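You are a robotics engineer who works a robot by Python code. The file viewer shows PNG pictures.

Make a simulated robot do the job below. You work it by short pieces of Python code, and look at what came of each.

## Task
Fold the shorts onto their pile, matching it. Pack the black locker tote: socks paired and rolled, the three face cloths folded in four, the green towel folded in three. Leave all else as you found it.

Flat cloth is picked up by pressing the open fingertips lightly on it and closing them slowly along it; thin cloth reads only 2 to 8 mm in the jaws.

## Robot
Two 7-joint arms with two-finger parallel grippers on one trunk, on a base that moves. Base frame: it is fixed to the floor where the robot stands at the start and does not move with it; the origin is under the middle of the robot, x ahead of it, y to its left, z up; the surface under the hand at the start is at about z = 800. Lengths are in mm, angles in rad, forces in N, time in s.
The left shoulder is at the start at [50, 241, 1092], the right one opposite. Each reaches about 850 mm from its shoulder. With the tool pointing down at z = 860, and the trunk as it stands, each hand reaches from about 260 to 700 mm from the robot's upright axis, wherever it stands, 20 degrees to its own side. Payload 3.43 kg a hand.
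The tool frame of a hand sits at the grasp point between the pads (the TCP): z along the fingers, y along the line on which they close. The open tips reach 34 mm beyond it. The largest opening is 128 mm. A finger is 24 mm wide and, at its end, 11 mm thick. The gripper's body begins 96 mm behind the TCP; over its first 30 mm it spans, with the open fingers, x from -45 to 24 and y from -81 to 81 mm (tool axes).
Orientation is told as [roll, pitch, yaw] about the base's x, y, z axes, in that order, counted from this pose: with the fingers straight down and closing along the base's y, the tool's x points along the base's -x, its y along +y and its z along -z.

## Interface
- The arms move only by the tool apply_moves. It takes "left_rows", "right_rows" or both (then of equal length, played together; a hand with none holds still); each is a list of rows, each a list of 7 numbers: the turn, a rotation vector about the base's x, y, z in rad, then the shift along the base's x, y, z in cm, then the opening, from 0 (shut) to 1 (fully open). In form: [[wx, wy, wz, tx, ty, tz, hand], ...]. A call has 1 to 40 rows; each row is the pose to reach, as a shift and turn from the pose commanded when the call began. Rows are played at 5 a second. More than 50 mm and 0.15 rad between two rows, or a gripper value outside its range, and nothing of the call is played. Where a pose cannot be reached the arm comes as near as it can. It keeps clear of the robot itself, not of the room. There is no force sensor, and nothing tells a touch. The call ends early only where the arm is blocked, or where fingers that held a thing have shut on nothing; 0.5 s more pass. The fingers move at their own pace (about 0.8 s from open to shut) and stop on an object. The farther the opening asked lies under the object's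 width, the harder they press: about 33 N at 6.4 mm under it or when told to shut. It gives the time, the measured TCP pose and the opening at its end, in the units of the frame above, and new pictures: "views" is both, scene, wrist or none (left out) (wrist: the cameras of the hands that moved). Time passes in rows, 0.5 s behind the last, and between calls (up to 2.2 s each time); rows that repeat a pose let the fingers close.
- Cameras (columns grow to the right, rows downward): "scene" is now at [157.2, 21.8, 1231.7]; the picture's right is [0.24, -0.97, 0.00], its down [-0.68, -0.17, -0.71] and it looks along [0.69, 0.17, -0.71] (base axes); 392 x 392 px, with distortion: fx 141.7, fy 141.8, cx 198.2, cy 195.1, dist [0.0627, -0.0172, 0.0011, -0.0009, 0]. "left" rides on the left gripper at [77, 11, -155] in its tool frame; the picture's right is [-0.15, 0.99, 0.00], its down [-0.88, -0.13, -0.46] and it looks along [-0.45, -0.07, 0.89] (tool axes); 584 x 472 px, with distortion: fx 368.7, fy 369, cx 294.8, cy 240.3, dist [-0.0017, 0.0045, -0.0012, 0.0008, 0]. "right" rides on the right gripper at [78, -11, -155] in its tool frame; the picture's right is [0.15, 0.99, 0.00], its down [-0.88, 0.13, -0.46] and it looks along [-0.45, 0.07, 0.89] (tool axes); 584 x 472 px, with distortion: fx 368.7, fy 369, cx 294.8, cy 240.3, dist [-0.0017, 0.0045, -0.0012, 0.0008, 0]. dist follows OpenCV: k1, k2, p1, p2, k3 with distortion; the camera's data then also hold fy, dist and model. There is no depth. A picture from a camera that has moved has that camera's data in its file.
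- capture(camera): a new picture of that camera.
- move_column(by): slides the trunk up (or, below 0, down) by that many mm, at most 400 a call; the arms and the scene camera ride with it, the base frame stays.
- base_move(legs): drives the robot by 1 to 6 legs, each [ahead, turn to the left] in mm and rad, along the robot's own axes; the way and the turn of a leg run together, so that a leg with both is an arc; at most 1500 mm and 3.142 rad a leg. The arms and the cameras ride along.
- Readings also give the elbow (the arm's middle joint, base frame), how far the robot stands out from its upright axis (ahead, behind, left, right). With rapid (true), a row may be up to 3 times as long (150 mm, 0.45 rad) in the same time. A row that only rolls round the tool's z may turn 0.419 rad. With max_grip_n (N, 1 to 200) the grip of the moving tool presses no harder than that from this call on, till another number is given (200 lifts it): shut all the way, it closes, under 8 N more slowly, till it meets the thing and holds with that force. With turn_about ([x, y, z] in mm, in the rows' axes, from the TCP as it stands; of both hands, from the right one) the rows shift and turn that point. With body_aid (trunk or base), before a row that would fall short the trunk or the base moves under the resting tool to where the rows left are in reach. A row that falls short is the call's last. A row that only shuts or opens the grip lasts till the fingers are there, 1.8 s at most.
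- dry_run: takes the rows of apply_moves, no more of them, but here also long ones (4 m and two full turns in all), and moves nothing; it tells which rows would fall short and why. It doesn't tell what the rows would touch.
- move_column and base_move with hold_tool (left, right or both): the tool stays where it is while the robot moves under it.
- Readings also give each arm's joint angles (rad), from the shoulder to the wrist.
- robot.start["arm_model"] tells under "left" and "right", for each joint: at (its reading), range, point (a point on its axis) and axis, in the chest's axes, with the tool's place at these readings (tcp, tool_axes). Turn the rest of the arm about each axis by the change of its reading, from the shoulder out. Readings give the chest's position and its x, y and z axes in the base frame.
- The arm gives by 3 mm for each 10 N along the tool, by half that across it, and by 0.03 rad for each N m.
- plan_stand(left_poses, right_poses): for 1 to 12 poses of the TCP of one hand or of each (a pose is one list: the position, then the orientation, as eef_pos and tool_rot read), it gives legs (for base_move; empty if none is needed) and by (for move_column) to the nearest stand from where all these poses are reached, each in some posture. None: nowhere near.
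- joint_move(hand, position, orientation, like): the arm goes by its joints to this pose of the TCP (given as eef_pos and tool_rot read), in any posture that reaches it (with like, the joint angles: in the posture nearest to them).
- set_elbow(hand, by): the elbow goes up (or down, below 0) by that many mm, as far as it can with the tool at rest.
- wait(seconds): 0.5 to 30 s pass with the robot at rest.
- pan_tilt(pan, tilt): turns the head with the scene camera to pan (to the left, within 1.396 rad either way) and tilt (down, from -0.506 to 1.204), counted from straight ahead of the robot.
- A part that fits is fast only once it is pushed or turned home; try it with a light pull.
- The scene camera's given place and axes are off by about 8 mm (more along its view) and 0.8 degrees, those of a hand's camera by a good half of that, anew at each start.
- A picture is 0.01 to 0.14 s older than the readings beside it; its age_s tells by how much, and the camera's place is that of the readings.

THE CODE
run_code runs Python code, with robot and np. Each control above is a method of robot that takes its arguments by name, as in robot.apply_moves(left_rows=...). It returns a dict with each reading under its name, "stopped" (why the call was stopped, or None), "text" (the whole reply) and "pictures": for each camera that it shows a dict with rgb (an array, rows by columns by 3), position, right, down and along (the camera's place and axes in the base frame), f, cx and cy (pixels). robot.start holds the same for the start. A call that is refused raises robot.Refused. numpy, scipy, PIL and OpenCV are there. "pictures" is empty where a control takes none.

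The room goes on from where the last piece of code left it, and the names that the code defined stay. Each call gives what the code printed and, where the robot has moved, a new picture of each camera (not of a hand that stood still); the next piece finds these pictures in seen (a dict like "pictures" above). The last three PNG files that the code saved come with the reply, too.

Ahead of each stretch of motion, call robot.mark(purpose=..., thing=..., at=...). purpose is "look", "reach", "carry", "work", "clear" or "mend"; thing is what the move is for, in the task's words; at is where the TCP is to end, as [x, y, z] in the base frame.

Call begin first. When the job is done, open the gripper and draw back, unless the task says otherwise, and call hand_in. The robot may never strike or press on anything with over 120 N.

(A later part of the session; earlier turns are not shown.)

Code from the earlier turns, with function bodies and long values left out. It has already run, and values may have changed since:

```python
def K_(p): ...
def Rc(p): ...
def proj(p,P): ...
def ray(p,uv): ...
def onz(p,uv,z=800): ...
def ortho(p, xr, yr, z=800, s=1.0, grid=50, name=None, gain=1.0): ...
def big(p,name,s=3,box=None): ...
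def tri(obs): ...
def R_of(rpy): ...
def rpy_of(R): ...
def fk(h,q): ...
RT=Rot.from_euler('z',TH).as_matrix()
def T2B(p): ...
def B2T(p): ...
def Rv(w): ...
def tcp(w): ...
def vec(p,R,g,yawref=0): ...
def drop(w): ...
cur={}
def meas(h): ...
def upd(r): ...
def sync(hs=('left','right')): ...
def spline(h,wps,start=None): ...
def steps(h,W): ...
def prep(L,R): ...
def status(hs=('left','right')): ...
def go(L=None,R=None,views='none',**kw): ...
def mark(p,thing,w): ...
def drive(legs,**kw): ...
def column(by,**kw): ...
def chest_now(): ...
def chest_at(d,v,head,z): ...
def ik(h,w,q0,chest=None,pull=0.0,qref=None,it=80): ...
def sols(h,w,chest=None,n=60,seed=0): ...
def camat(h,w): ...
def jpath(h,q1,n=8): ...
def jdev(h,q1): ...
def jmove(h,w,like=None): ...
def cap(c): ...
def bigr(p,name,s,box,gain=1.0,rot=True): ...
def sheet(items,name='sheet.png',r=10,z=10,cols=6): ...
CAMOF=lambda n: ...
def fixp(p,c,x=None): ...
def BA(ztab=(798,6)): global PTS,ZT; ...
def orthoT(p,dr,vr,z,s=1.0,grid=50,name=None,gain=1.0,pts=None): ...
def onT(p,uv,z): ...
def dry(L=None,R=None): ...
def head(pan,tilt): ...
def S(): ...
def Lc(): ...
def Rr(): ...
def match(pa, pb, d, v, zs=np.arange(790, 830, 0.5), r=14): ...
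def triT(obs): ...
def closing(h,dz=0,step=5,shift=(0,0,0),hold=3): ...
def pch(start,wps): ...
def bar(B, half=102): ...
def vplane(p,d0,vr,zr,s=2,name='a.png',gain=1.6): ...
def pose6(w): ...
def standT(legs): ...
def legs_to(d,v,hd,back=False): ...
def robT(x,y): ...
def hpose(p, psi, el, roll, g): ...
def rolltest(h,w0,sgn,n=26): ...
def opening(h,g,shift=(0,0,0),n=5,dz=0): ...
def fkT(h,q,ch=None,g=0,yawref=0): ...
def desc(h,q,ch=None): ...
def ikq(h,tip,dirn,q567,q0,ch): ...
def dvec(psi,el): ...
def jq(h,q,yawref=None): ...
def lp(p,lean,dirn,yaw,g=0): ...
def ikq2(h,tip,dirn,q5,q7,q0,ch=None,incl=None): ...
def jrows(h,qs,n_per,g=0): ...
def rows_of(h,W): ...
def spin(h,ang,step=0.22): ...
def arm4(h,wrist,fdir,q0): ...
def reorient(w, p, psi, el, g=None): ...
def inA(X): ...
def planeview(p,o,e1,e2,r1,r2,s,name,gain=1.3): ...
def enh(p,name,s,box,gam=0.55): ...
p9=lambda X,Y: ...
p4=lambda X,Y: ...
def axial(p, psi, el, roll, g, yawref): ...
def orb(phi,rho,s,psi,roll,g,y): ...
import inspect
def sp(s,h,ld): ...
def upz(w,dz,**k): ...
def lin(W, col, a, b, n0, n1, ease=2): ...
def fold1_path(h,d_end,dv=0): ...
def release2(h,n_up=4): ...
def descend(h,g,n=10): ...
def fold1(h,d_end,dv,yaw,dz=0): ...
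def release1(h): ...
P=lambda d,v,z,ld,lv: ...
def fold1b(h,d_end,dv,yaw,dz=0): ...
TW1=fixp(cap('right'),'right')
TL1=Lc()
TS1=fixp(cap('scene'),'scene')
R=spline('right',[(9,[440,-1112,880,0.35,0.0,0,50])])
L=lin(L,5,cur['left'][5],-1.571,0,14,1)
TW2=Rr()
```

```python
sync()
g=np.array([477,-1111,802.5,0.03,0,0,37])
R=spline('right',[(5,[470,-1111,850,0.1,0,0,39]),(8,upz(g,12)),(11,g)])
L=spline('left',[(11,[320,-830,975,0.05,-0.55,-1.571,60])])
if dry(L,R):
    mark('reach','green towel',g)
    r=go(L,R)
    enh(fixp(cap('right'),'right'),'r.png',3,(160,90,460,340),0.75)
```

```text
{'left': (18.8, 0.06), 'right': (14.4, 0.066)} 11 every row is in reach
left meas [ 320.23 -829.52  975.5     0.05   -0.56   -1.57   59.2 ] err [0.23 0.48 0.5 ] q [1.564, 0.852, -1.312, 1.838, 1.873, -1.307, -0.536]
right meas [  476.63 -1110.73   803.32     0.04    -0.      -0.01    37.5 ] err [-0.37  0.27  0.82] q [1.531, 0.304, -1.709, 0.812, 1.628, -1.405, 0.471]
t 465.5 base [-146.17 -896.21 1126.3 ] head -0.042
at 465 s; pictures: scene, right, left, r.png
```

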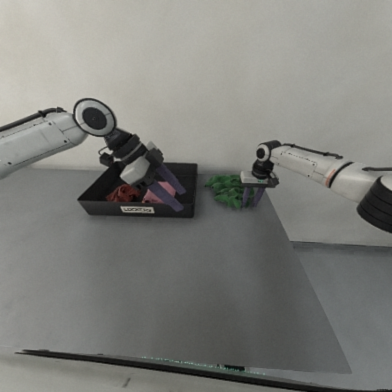

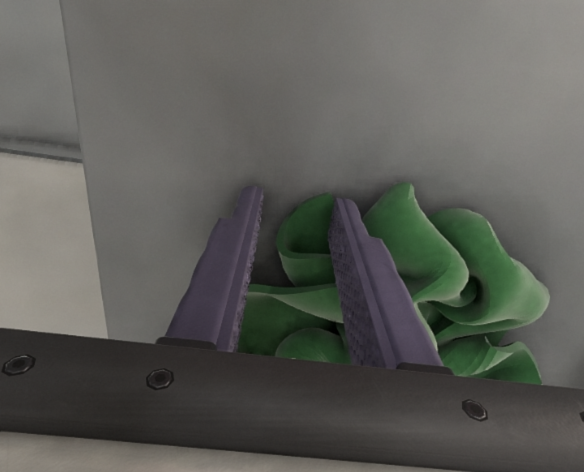

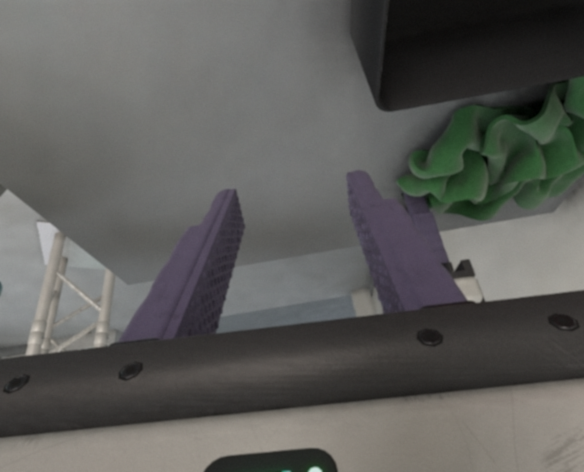

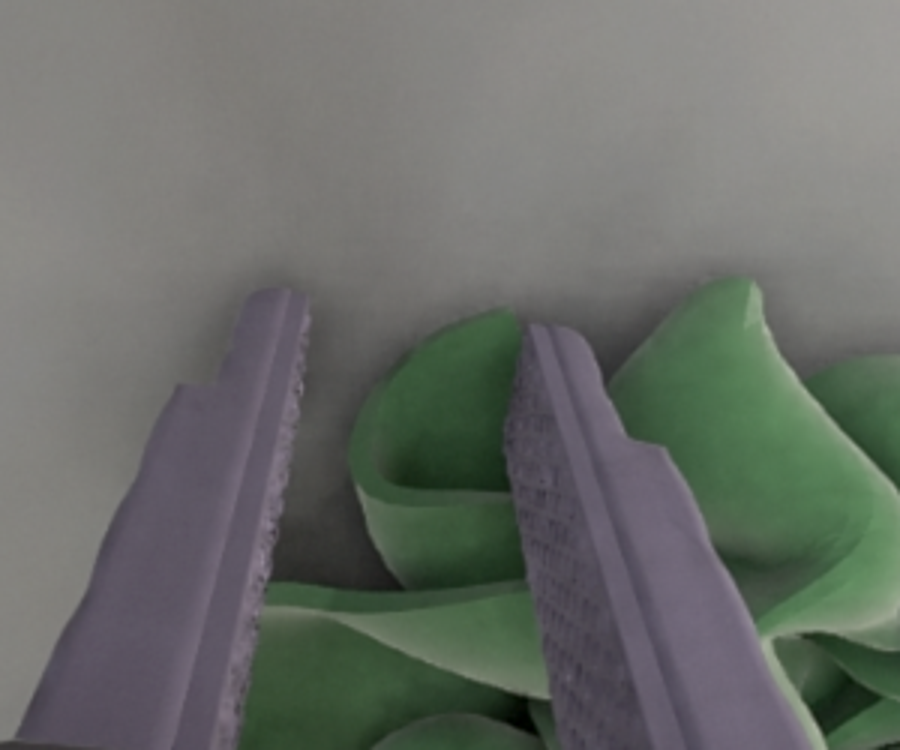

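```python
R=closing('right',dz=0.3,step=7,shift=(1,3,0),hold=2)
r=go(None,R)
enh(fixp(cap('right'),'right'),'r.png',3,(160,90,460,340),0.75)
```

```text
right meas [  477.51 -1107.97   803.72     0.03    -0.      -0.01     2.8 ] err [-0.49  0.03  0.92] q [1.531, 0.286, -1.705, 0.789, 1.628, -1.412, 0.466]
t 467.9 base [-146.17 -896.11 1126.2 ] head -0.042
at 468 s; pictures: scene, right, r.png
```

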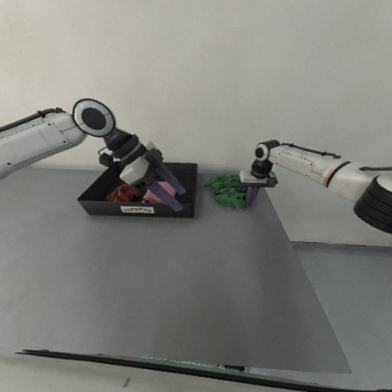

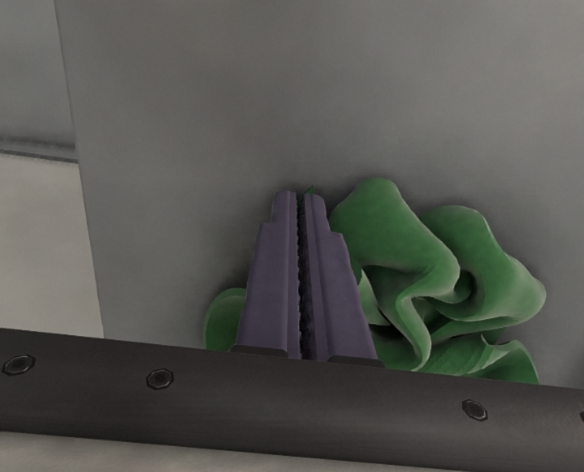

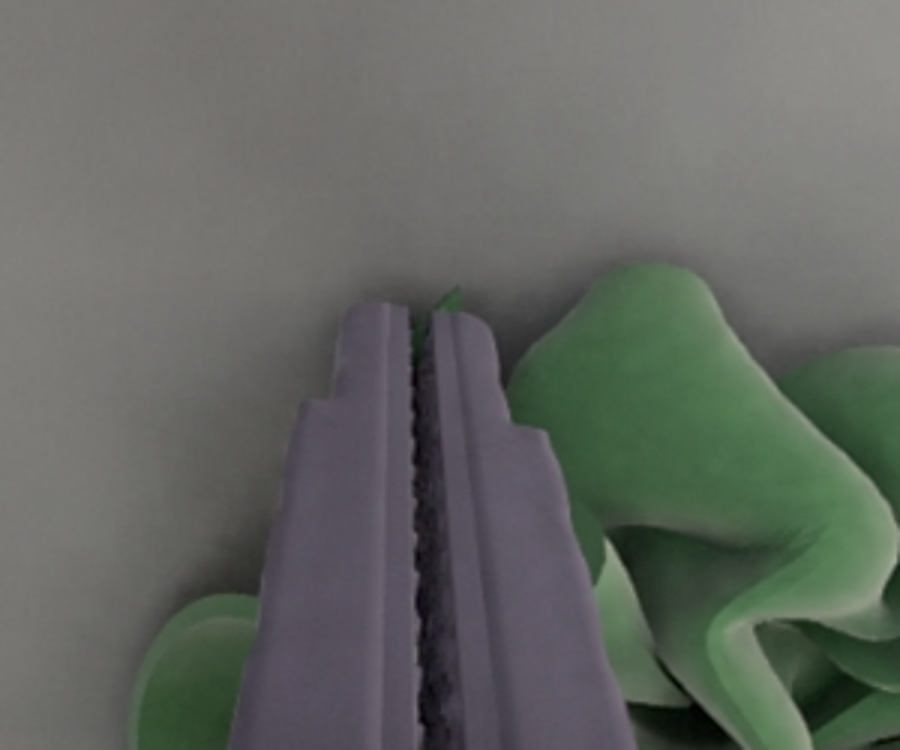

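```python
R=spline('right',[(4,[462,-1108,860,0.08,0.08,0,0]),(12,[385,-1100,1050,0.05,0.4,0,0]),(20,[330,-1090,1190,0.0,0.65,0,0])])
if dry(None,R):
    mark('work','green towel',R[-1])
    r=go(None,R)
    enh(fixp(cap('left'),'left'),'l.png',1.6,(0,0,584,400),0.75); enh(fixp(cap('scene'),'scene'),'s.png',4.5,(170,50,340,260),0.75)
```

```text
{'right': (28.1, 0.045)} 20 every row is in reach
right meas [  330.15 -1090.06  1190.31     0.01     0.64    -0.01     2.5 ] err [ 0.15 -0.06  0.31] q [1.981, 0.735, -1.274, 1.169, 2.239, -1.831, 0.738]
t 472.4 base [-145.97 -896.23 1123.8 ] head -0.042
at 473 s; pictures: scene, right, l.png, s.png
```

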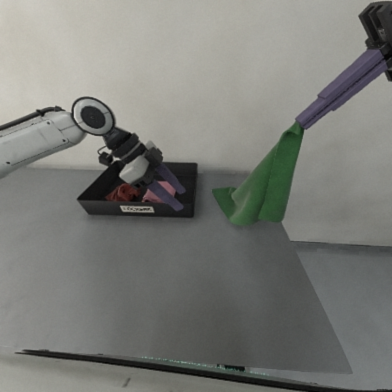

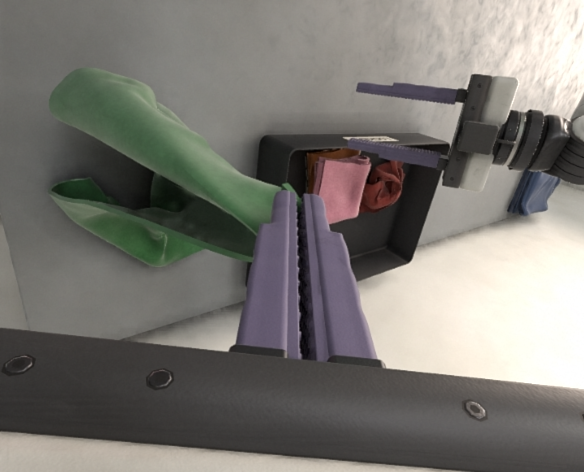

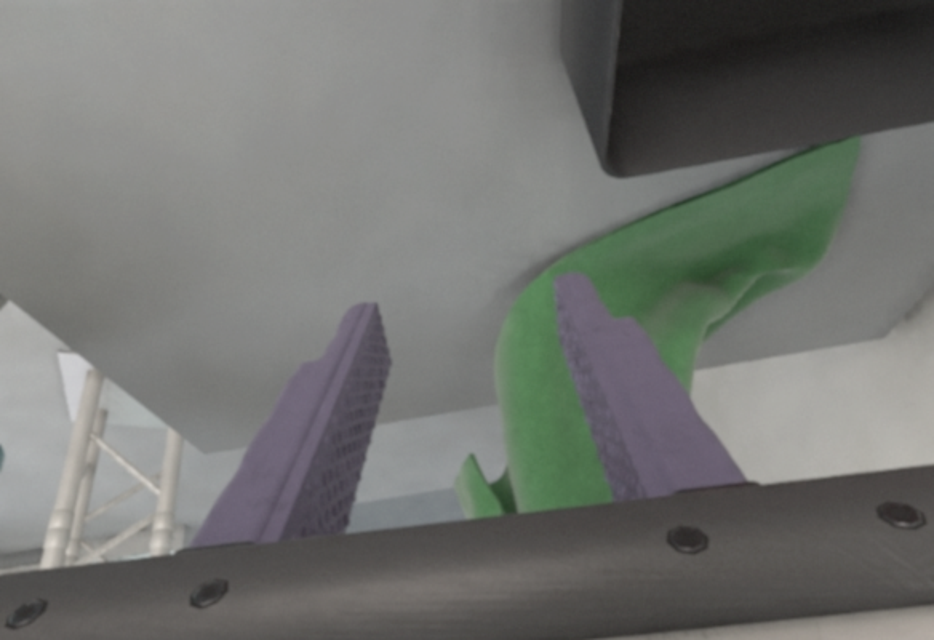

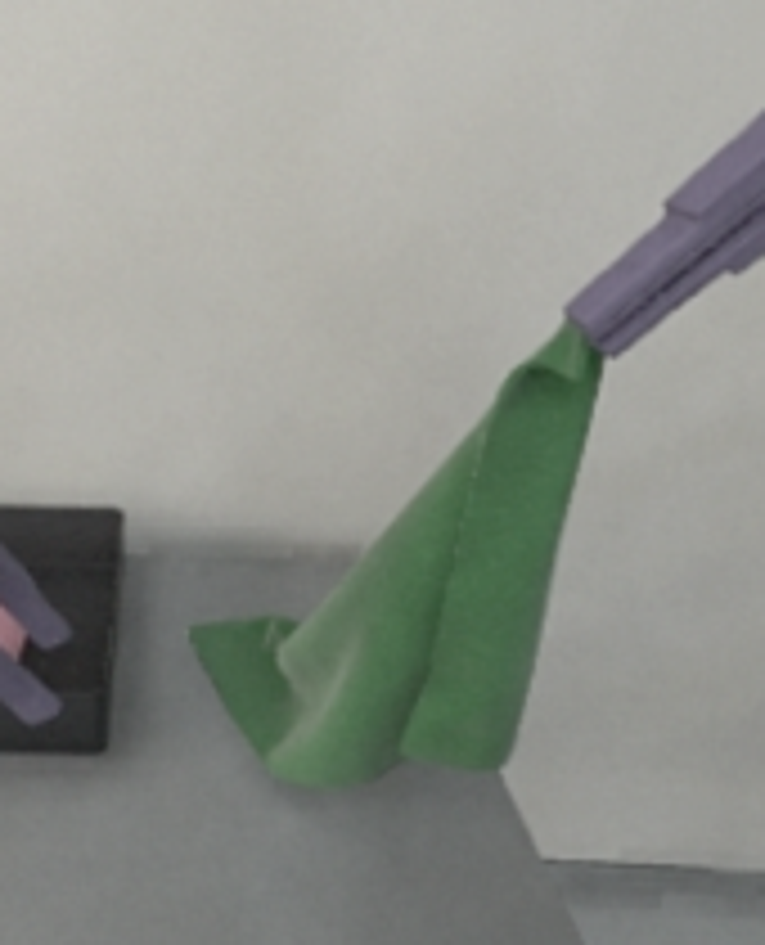

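```python
ps=fixp(cap('scene'),'scene'); pl=fixp(cap('left'),'left'); pr=fixp(cap('right'),'right')
enh(pr,'r.png',3.5,(30,50,330,290),0.75); enh(pl,'l.png',8,(265,260,365,340),0.75); enh(ps,'s.png',9,(205,110,315,230),0.75)
print(triT([(ps,(259.7,216.7)),(pl,(295.6,284.4))]))
print(onT(ps,(212.5,190),803))
```

```text
(array([  305.64, -1081.11,   915.2 ]), [array([-0.5,  1.3]), array([2.7, 2.5])])
[[ 570.84 -945.73  803.  ]]
at 474 s; pictures: r.png, l.png, s.png
```

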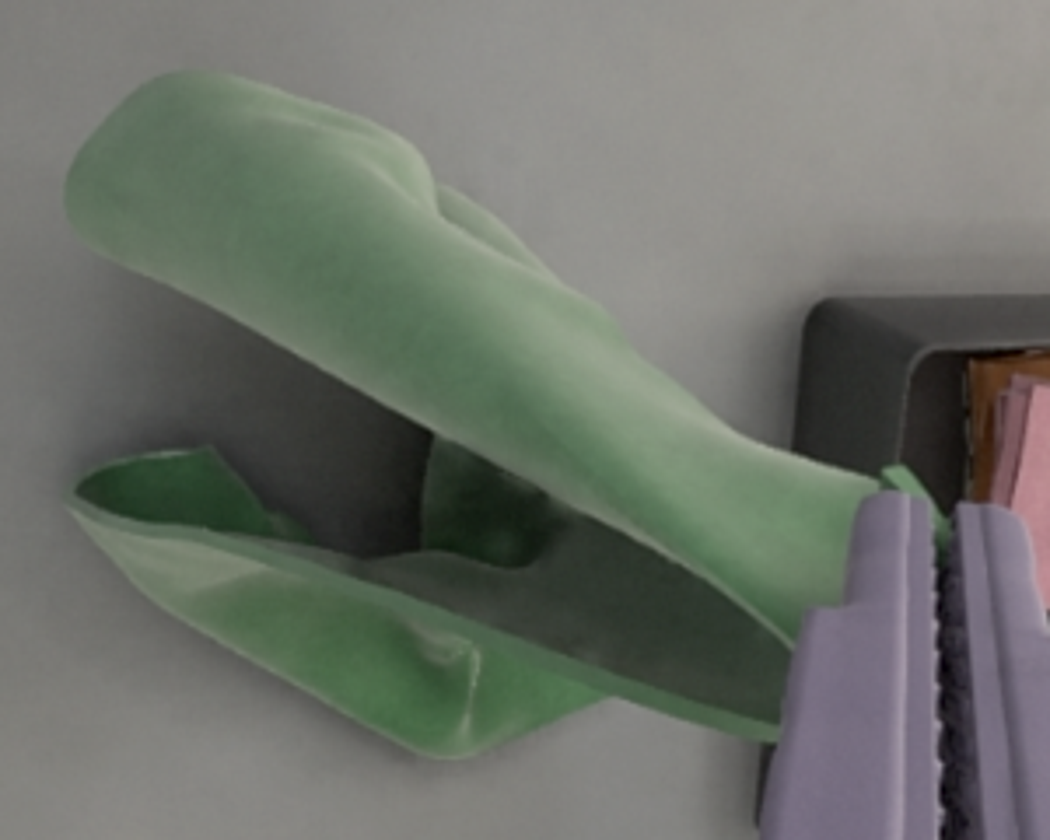

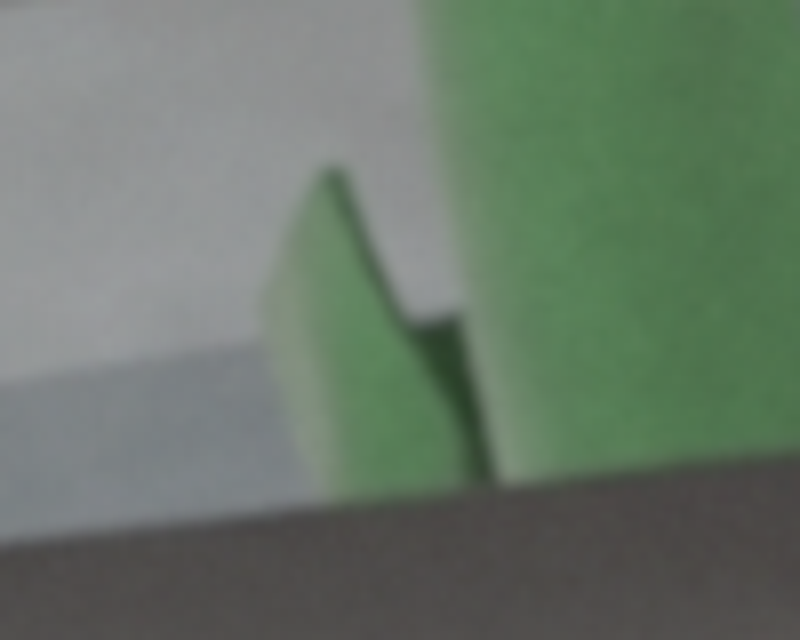

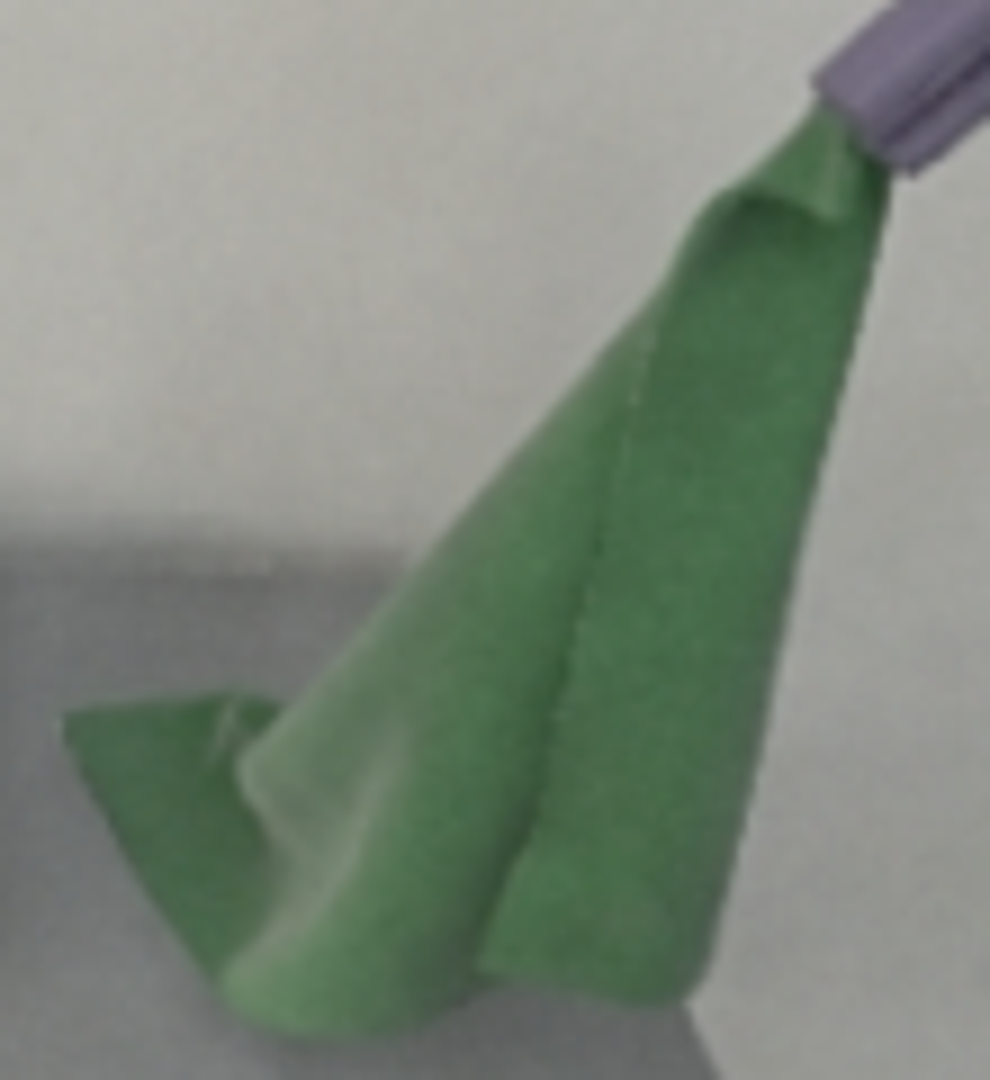

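```python
TL3=pl; TS3=ps
sync(['left'])
L=spline('left',[(10,[300,-1005,968,0,-1.12,-1.571,44])])
if dry(L,None):
    mark('reach','green towel',L[-1])
    r=go(L,None)
    enh(fixp(cap('left'),'left'),'l.png',3,(150,60,450,340),0.75)
```

```text
{'left': (24.5, 0.083)} 10 every row is in reach
left meas [  300.51 -1005.3    967.97     0.      -1.11    -1.57    44.  ] err [ 0.51 -0.3  -0.03] q [1.213, 0.641, -1.241, 1.836, 1.868, -0.744, -0.606]
t 476.3 base [-145.97 -896.23 1124.1 ] head -0.042
at 477 s; pictures: scene, left, l.png
```

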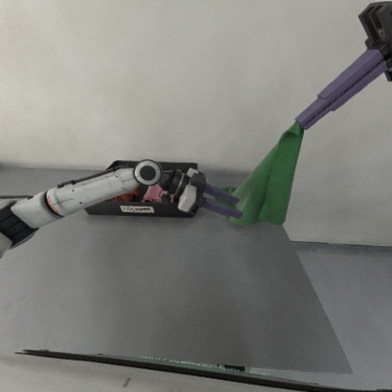

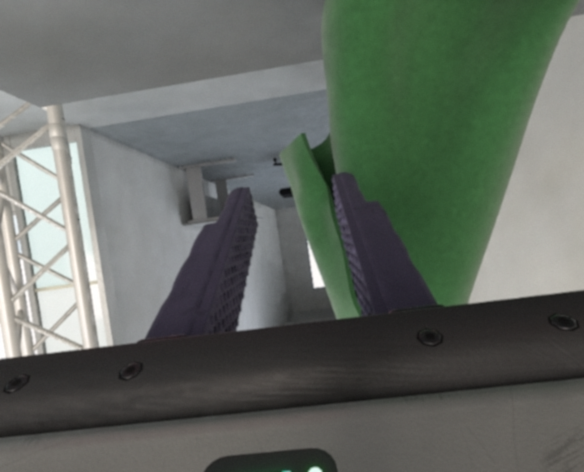

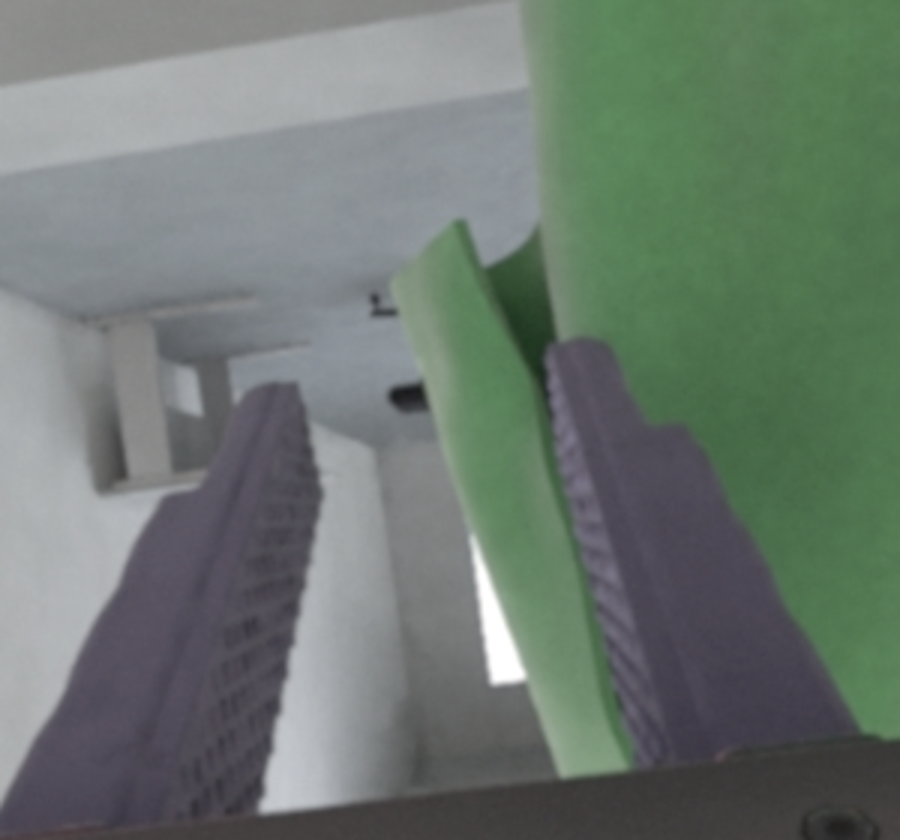

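```python
pl=fixp(cap('left'),'left'); ps=fixp(cap('scene'),'scene')
enh(pl,'l.png',6,(250,110,370,260),0.75); enh(ps,'s.png',12,(225,180,300,235),0.75)
print(triT([(TL3,(306.9,281)),(pl,(304,134))]))
print(triT([(ps,(258.5,217.5)),(pl,(304,134))]))
```

```text
(array([  314.17, -1071.94,   913.8 ]), [array([-2.5,  0.6]), array([ 4.2, -0.9])])
(array([  311.02, -1081.63,   911.4 ]), [array([ 0., -0.]), array([-0., -0.])])
at 477 s; pictures: l.png, s.png
```

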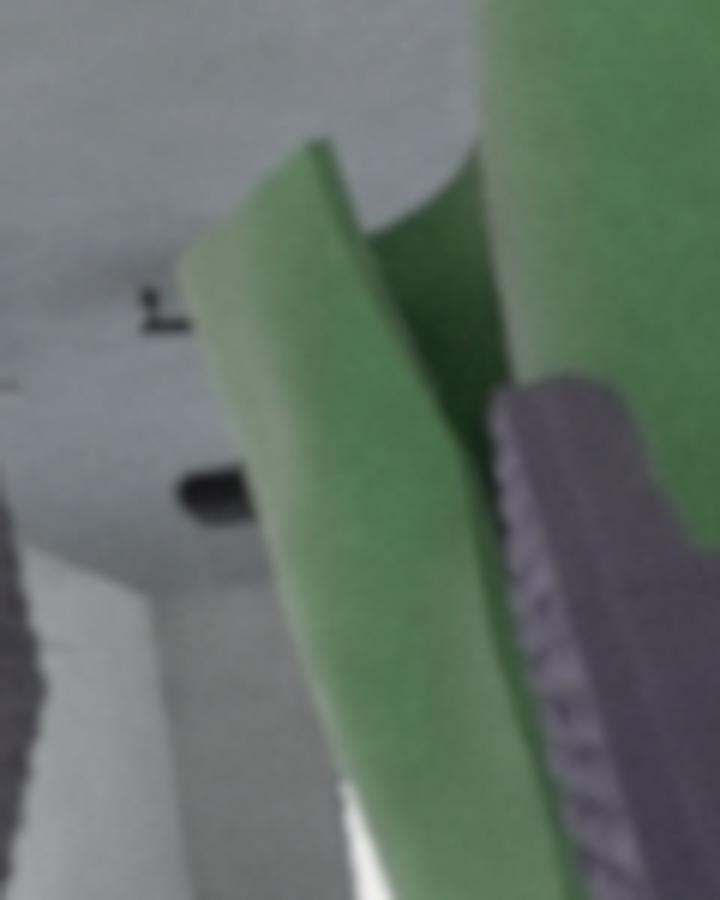

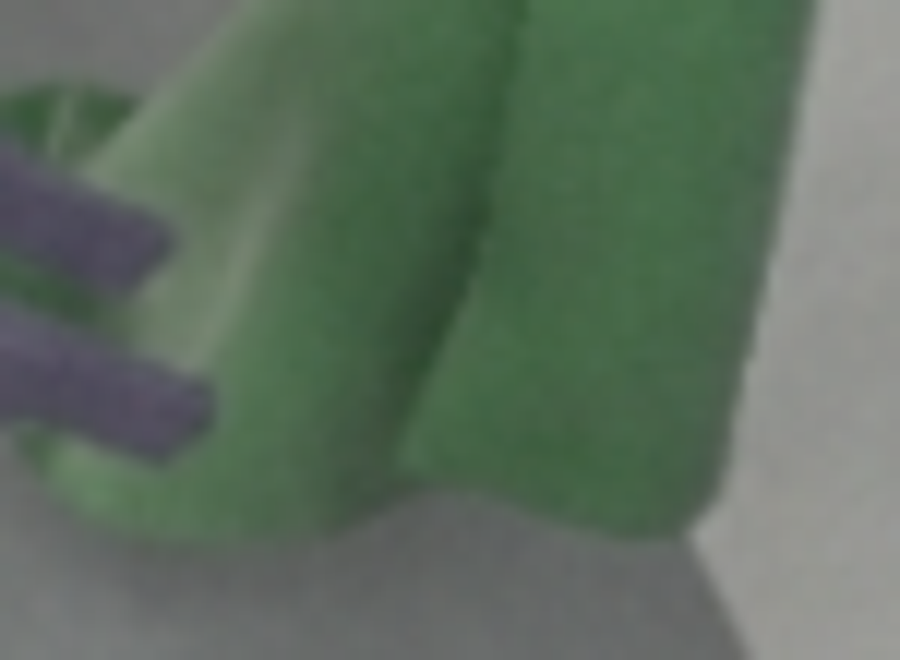

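```python
g=np.array([305,-1113,930,0,-1.2,-1.571,44])
L=spline('left',[(4,[304,-1055,950,0,-1.17,-1.571,44]),(10,g)])
if dry(L,None):
    mark('reach','green towel',g)
    r=go(L,None)
    enh(fixp(cap('left'),'left'),'l.png',3,(150,60,450,340),0.75); enh(fixp(cap('scene'),'scene'),'s.png',12,(225,180,300,235),0.75)
```

```text
{'left': (17.6, 0.017)} 10 every row is in reach
left meas [  305.19 -1113.3    929.89    -0.      -1.19    -1.57    44.  ] err [ 0.19 -0.3  -0.11] q [1.145, 0.337, -1.323, 1.611, 1.747, -0.579, -0.621]
t 478.9 base [-145.97 -896.23 1124.2 ] head -0.042
at 479 s; pictures: scene, left, l.png, s.png
```

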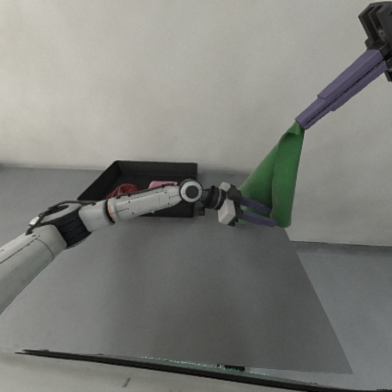

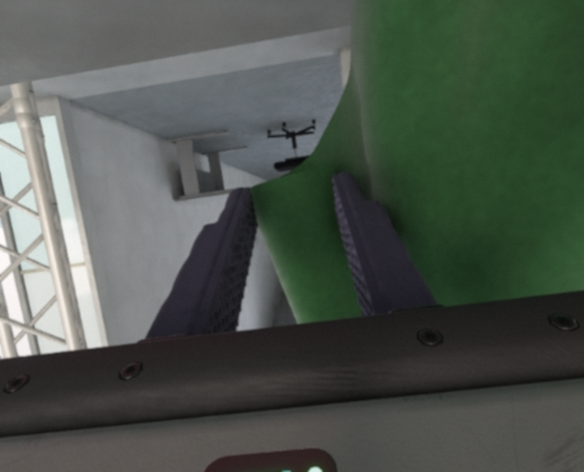

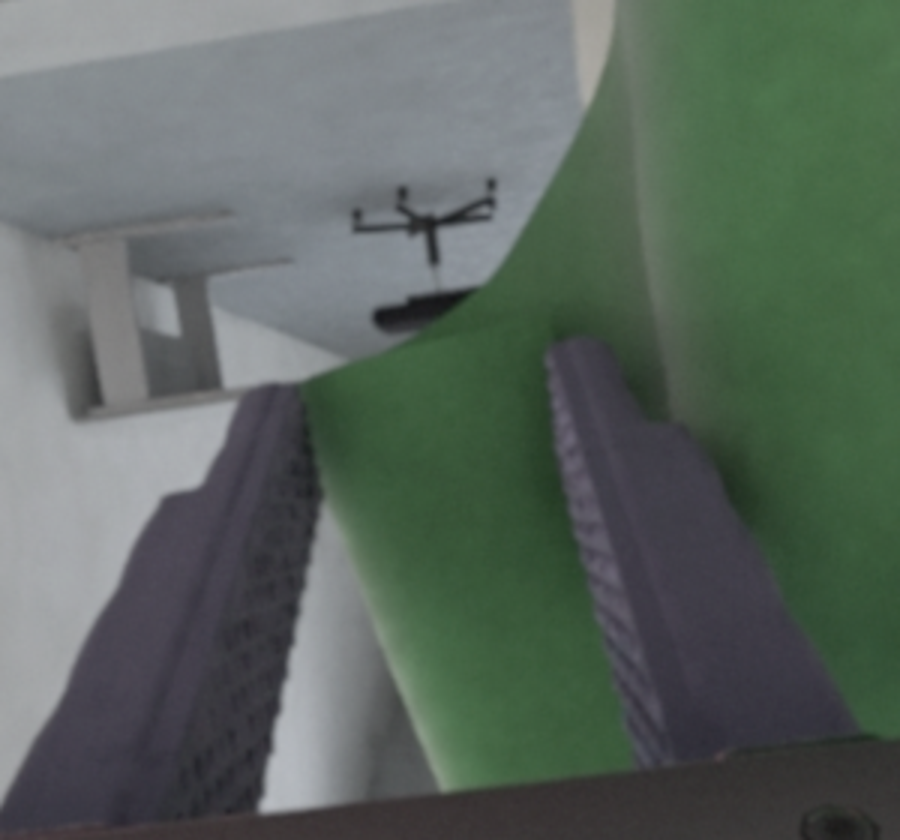

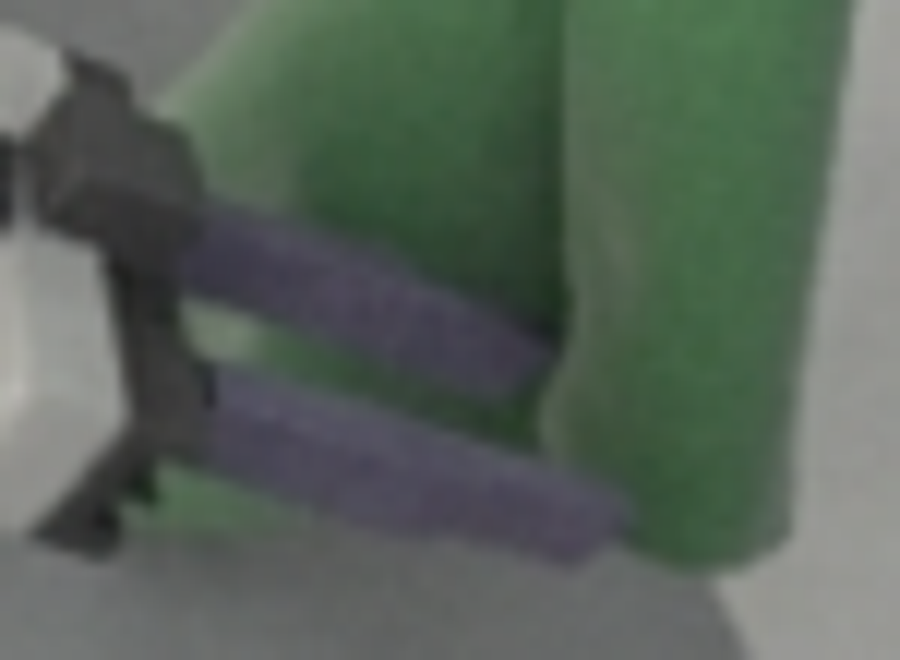

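```python
L=spline('left',[(4,[296,-1055,935,0,-1.2,-1.571,48]),(10,[250,-1020,925,0,-1.2,-1.571,54])])
R=spline('right',[(2,[330,-1090,1190,0,0.65,0,0]),(12,[255,-1090,1190,0.0,0.65,0,0])])
if dry(L,R):
    mark('mend','green towel',L[-1])
    r=go(L,R)
    enh(fixp(cap('left'),'left'),'l.png',3,(150,60,450,340),0.75); enh(fixp(cap('scene'),'scene'),'s.png',6,(200,110,350,270),0.75)
```

```text
{'left': (19.7, 0.0), 'right': (11.1, 0.0)} 12 every row is in reach
left meas [  249.59 -1020.24   924.79    -0.      -1.19    -1.57    52.1 ] err [-0.41 -0.24 -0.21] q [1.08, 0.681, -1.328, 1.984, 1.737, -0.534, -0.581]
right meas [  255.24 -1089.95  1190.07     0.01     0.64    -0.01     2.5 ] err [0.24 0.05 0.07] q [1.995, 0.925, -1.227, 1.511, 2.334, -1.778, 0.916]
t 481.9 base [-146.07 -896.22 1123.4 ] head -0.042
at 483 s; pictures: scene, right, left, l.png, s.png
```

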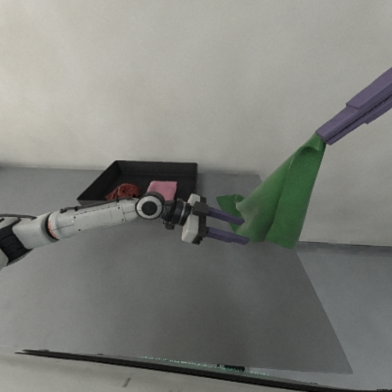

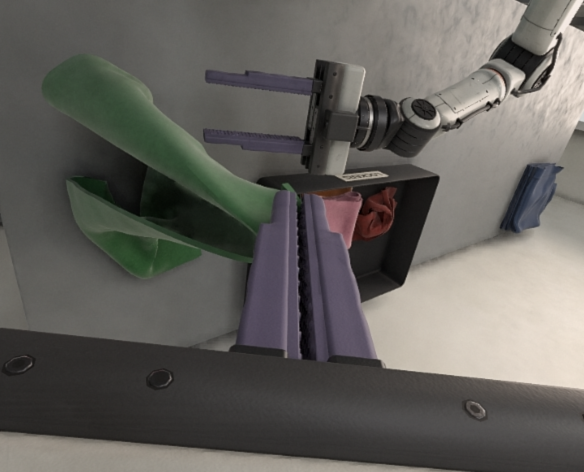

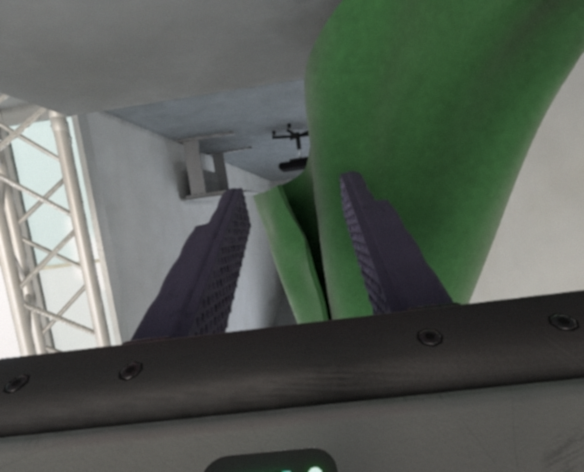

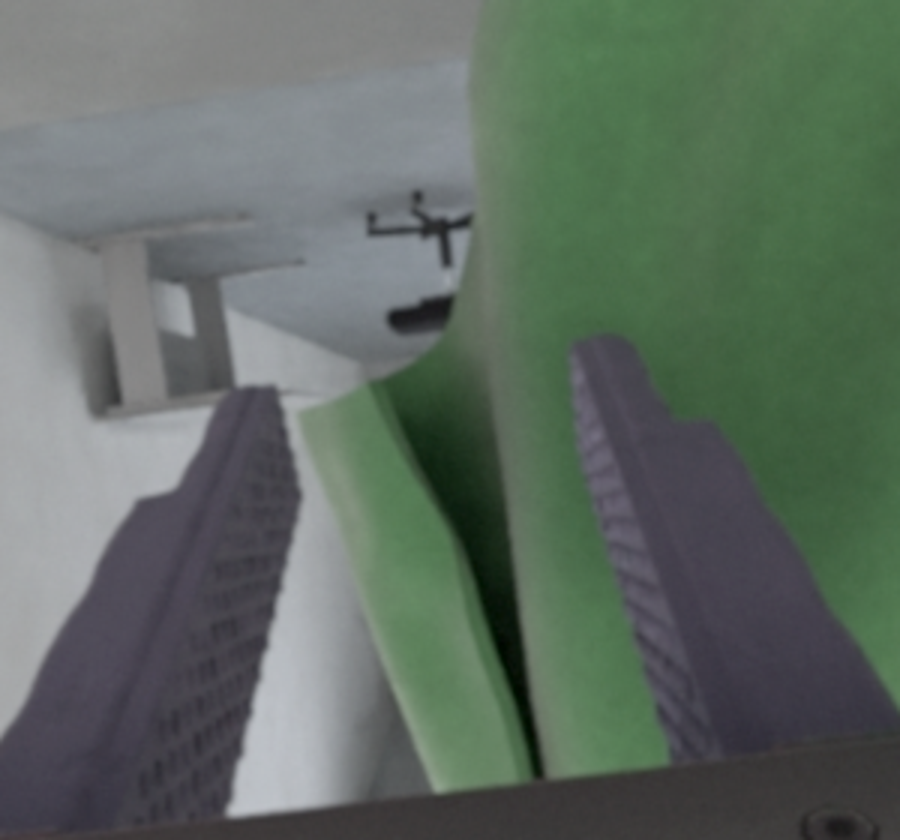

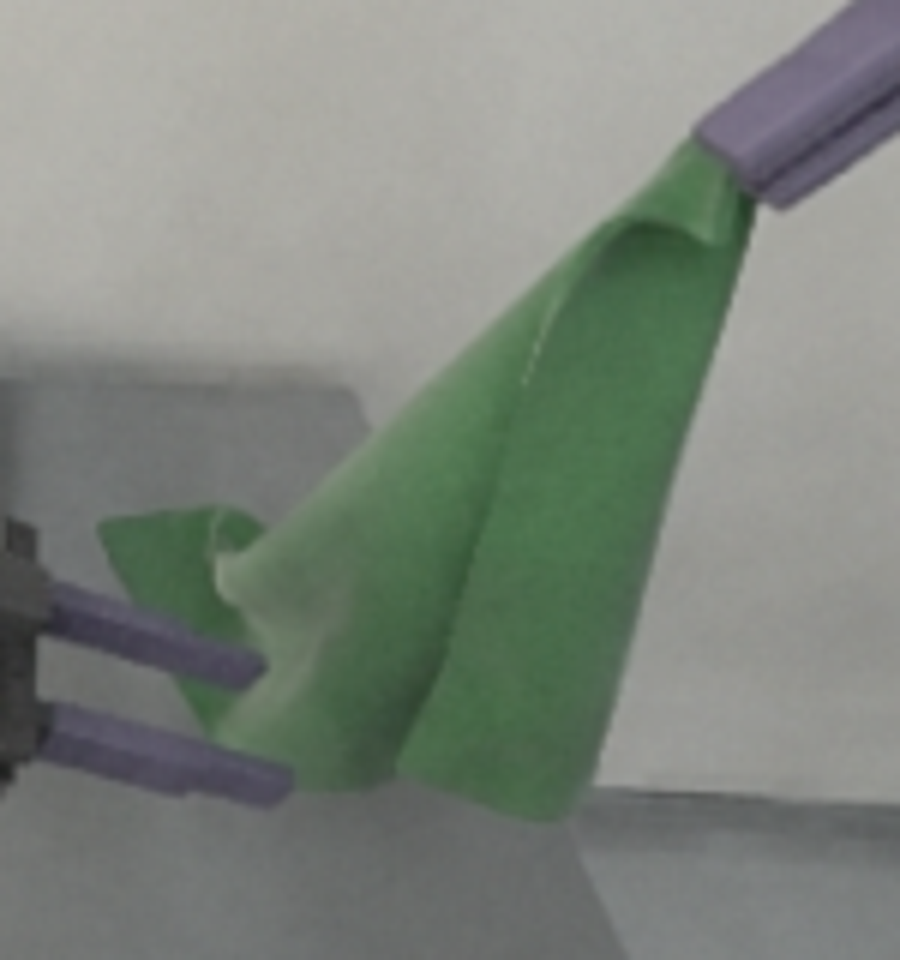

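```python
pl=fixp(cap('left'),'left'); ps=fixp(cap('scene'),'scene')
enh(pl,'l.png',6,(230,150,360,300),0.75)
print(triT([(ps,(266.3,238.3)),(pl,(275,187.5))]))
print(triT([(ps,(274.3,219.5)),(pl,(302,235))]))
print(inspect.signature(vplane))
def onv(p,uv,v):
    o=np.array(p['position']); dr=ray(p,np.array([uv],float))[0]; o2=B2T(o); d2=RT.T@dr; t=(v-o2[1])/d2[1]; return o2+t*d2
for uv,v in [((275,187.5),-1083),((290,215),-1085),((302,235),-1087),((313,190),-1050),((317,240),-1052),((308,130),-1045),((254,197),-1130),((300,174),-1130)]: print(uv,onv(pl,uv,v))
```

```text
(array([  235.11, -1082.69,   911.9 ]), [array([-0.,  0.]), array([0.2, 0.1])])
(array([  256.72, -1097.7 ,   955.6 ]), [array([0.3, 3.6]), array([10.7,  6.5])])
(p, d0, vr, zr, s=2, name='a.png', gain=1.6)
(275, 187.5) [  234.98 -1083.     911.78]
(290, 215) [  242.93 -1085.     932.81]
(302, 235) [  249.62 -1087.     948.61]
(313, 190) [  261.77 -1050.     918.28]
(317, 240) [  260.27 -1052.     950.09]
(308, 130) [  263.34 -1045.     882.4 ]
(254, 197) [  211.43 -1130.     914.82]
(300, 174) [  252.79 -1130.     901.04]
at 484 s; pictures: l.png
```

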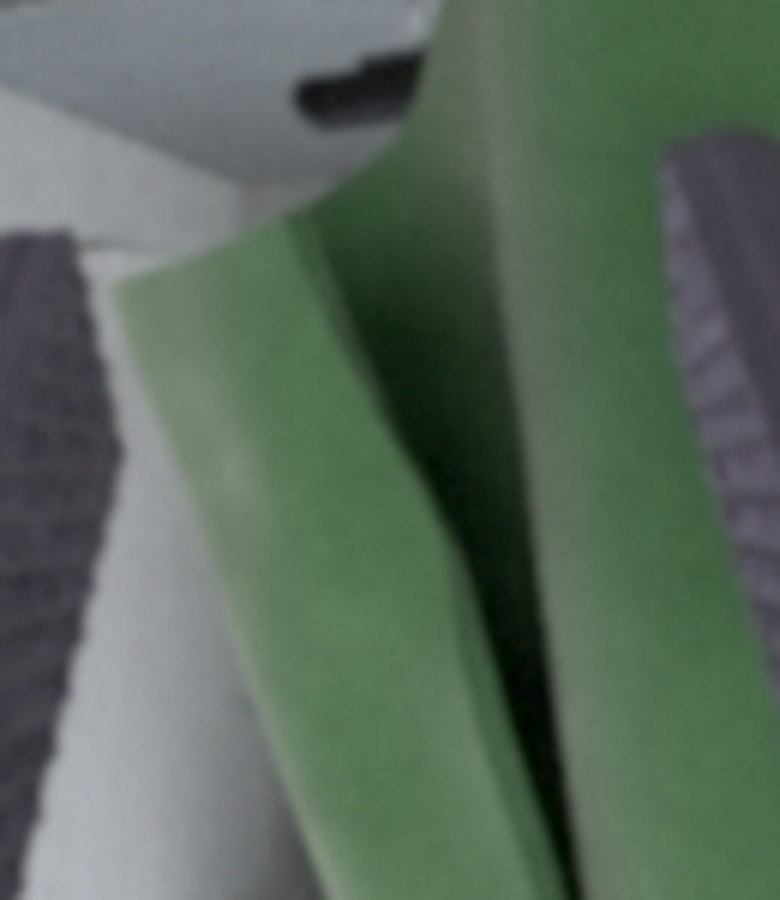

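```python
g=np.array([219,-1114,922,0,-1.2,-1.571,50])
L=spline('left',[(4,[221,-1045,900,0,-1.2,-1.571,50]),(9,[221,-1110,892,0,-1.2,-1.571,50]),(14,g)])
if dry(L,None):
    mark('reach','green towel',g)
    r=go(L,None)
    enh(fixp(cap('left'),'left'),'l.png',3,(150,60,450,340),0.75); enh(fixp(cap('scene'),'scene'),'s.png',12,(235,205,310,265),0.75)
```

```text
{'left': (17.0, 0.0)} 14 every row is in reach
left meas [  218.61 -1113.71   921.93    -0.      -1.19    -1.57    49.  ] err [-0.39  0.29 -0.07] q [1.098, 0.401, -1.405, 1.927, 1.278, -0.503, -0.129]
t 487.4 base [-146.07 -896.22 1124.2 ] head -0.042
at 487 s; pictures: scene, left, l.png, s.png
```

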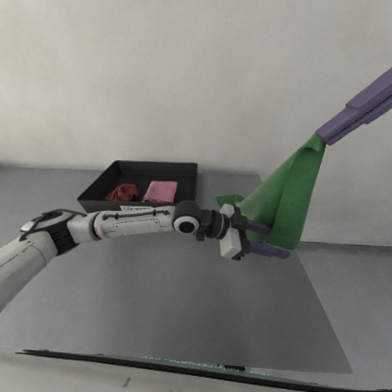

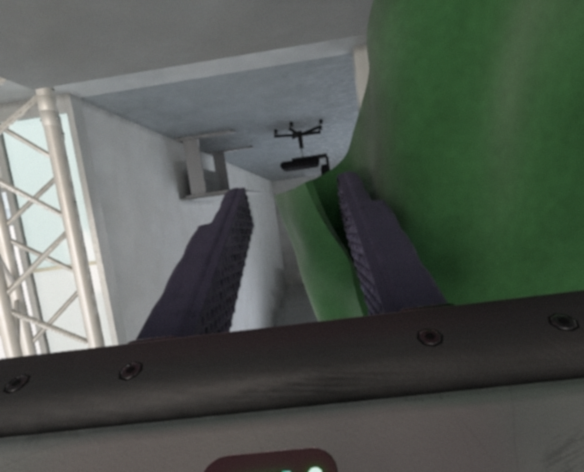

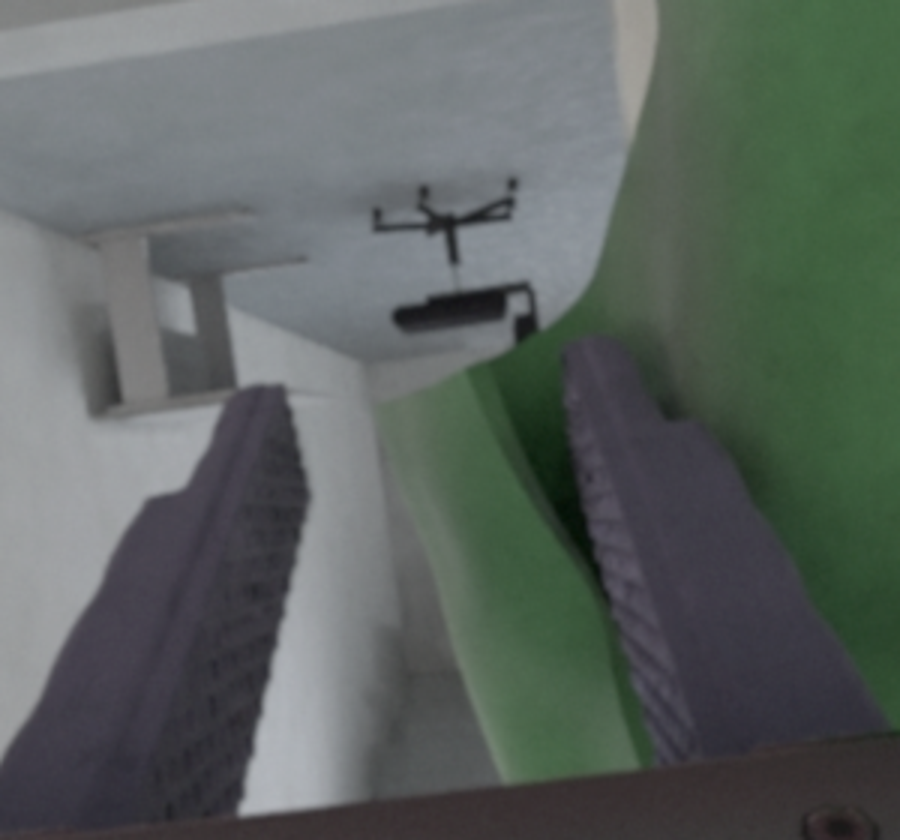

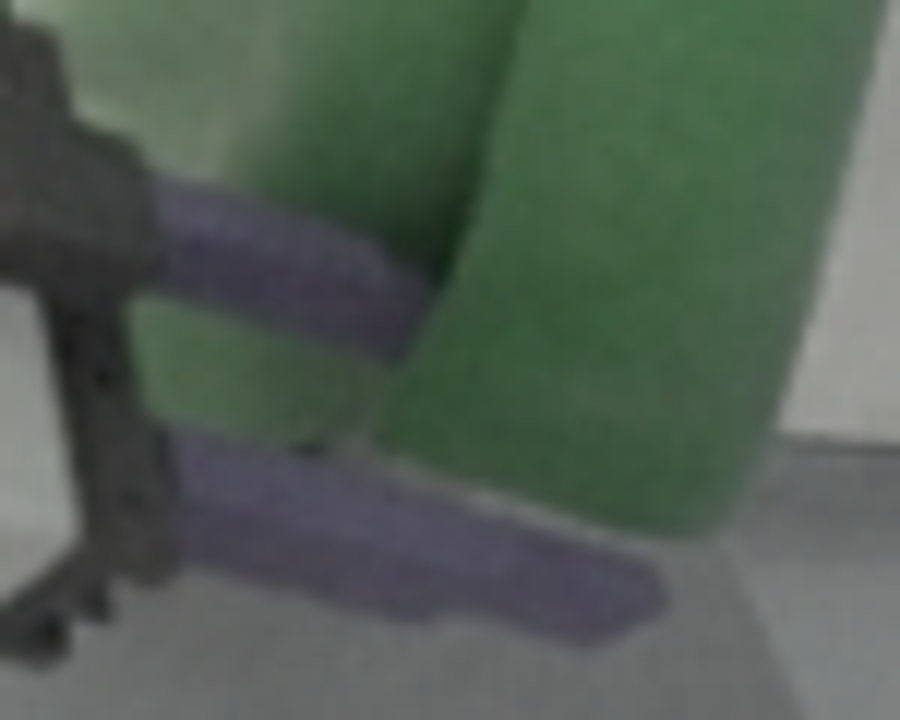

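```python
L=closing('left',dz=0,step=10,shift=(6,0,0),hold=2)
mark('work','green towel',L[-1])
r=go(L,None)
enh(fixp(cap('scene'),'scene'),'s.png',12,(235,205,310,265),0.75)
```

```text
left meas [  225.01 -1113.63   922.29    -0.      -1.19    -1.57     3.7 ] err [0.01 0.37 0.29] q [1.107, 0.4, -1.405, 1.904, 1.321, -0.497, -0.169]
t 488.9 base [-146.07 -896.22 1124.2 ] head -0.042
at 489 s; pictures: scene, left, s.png
```

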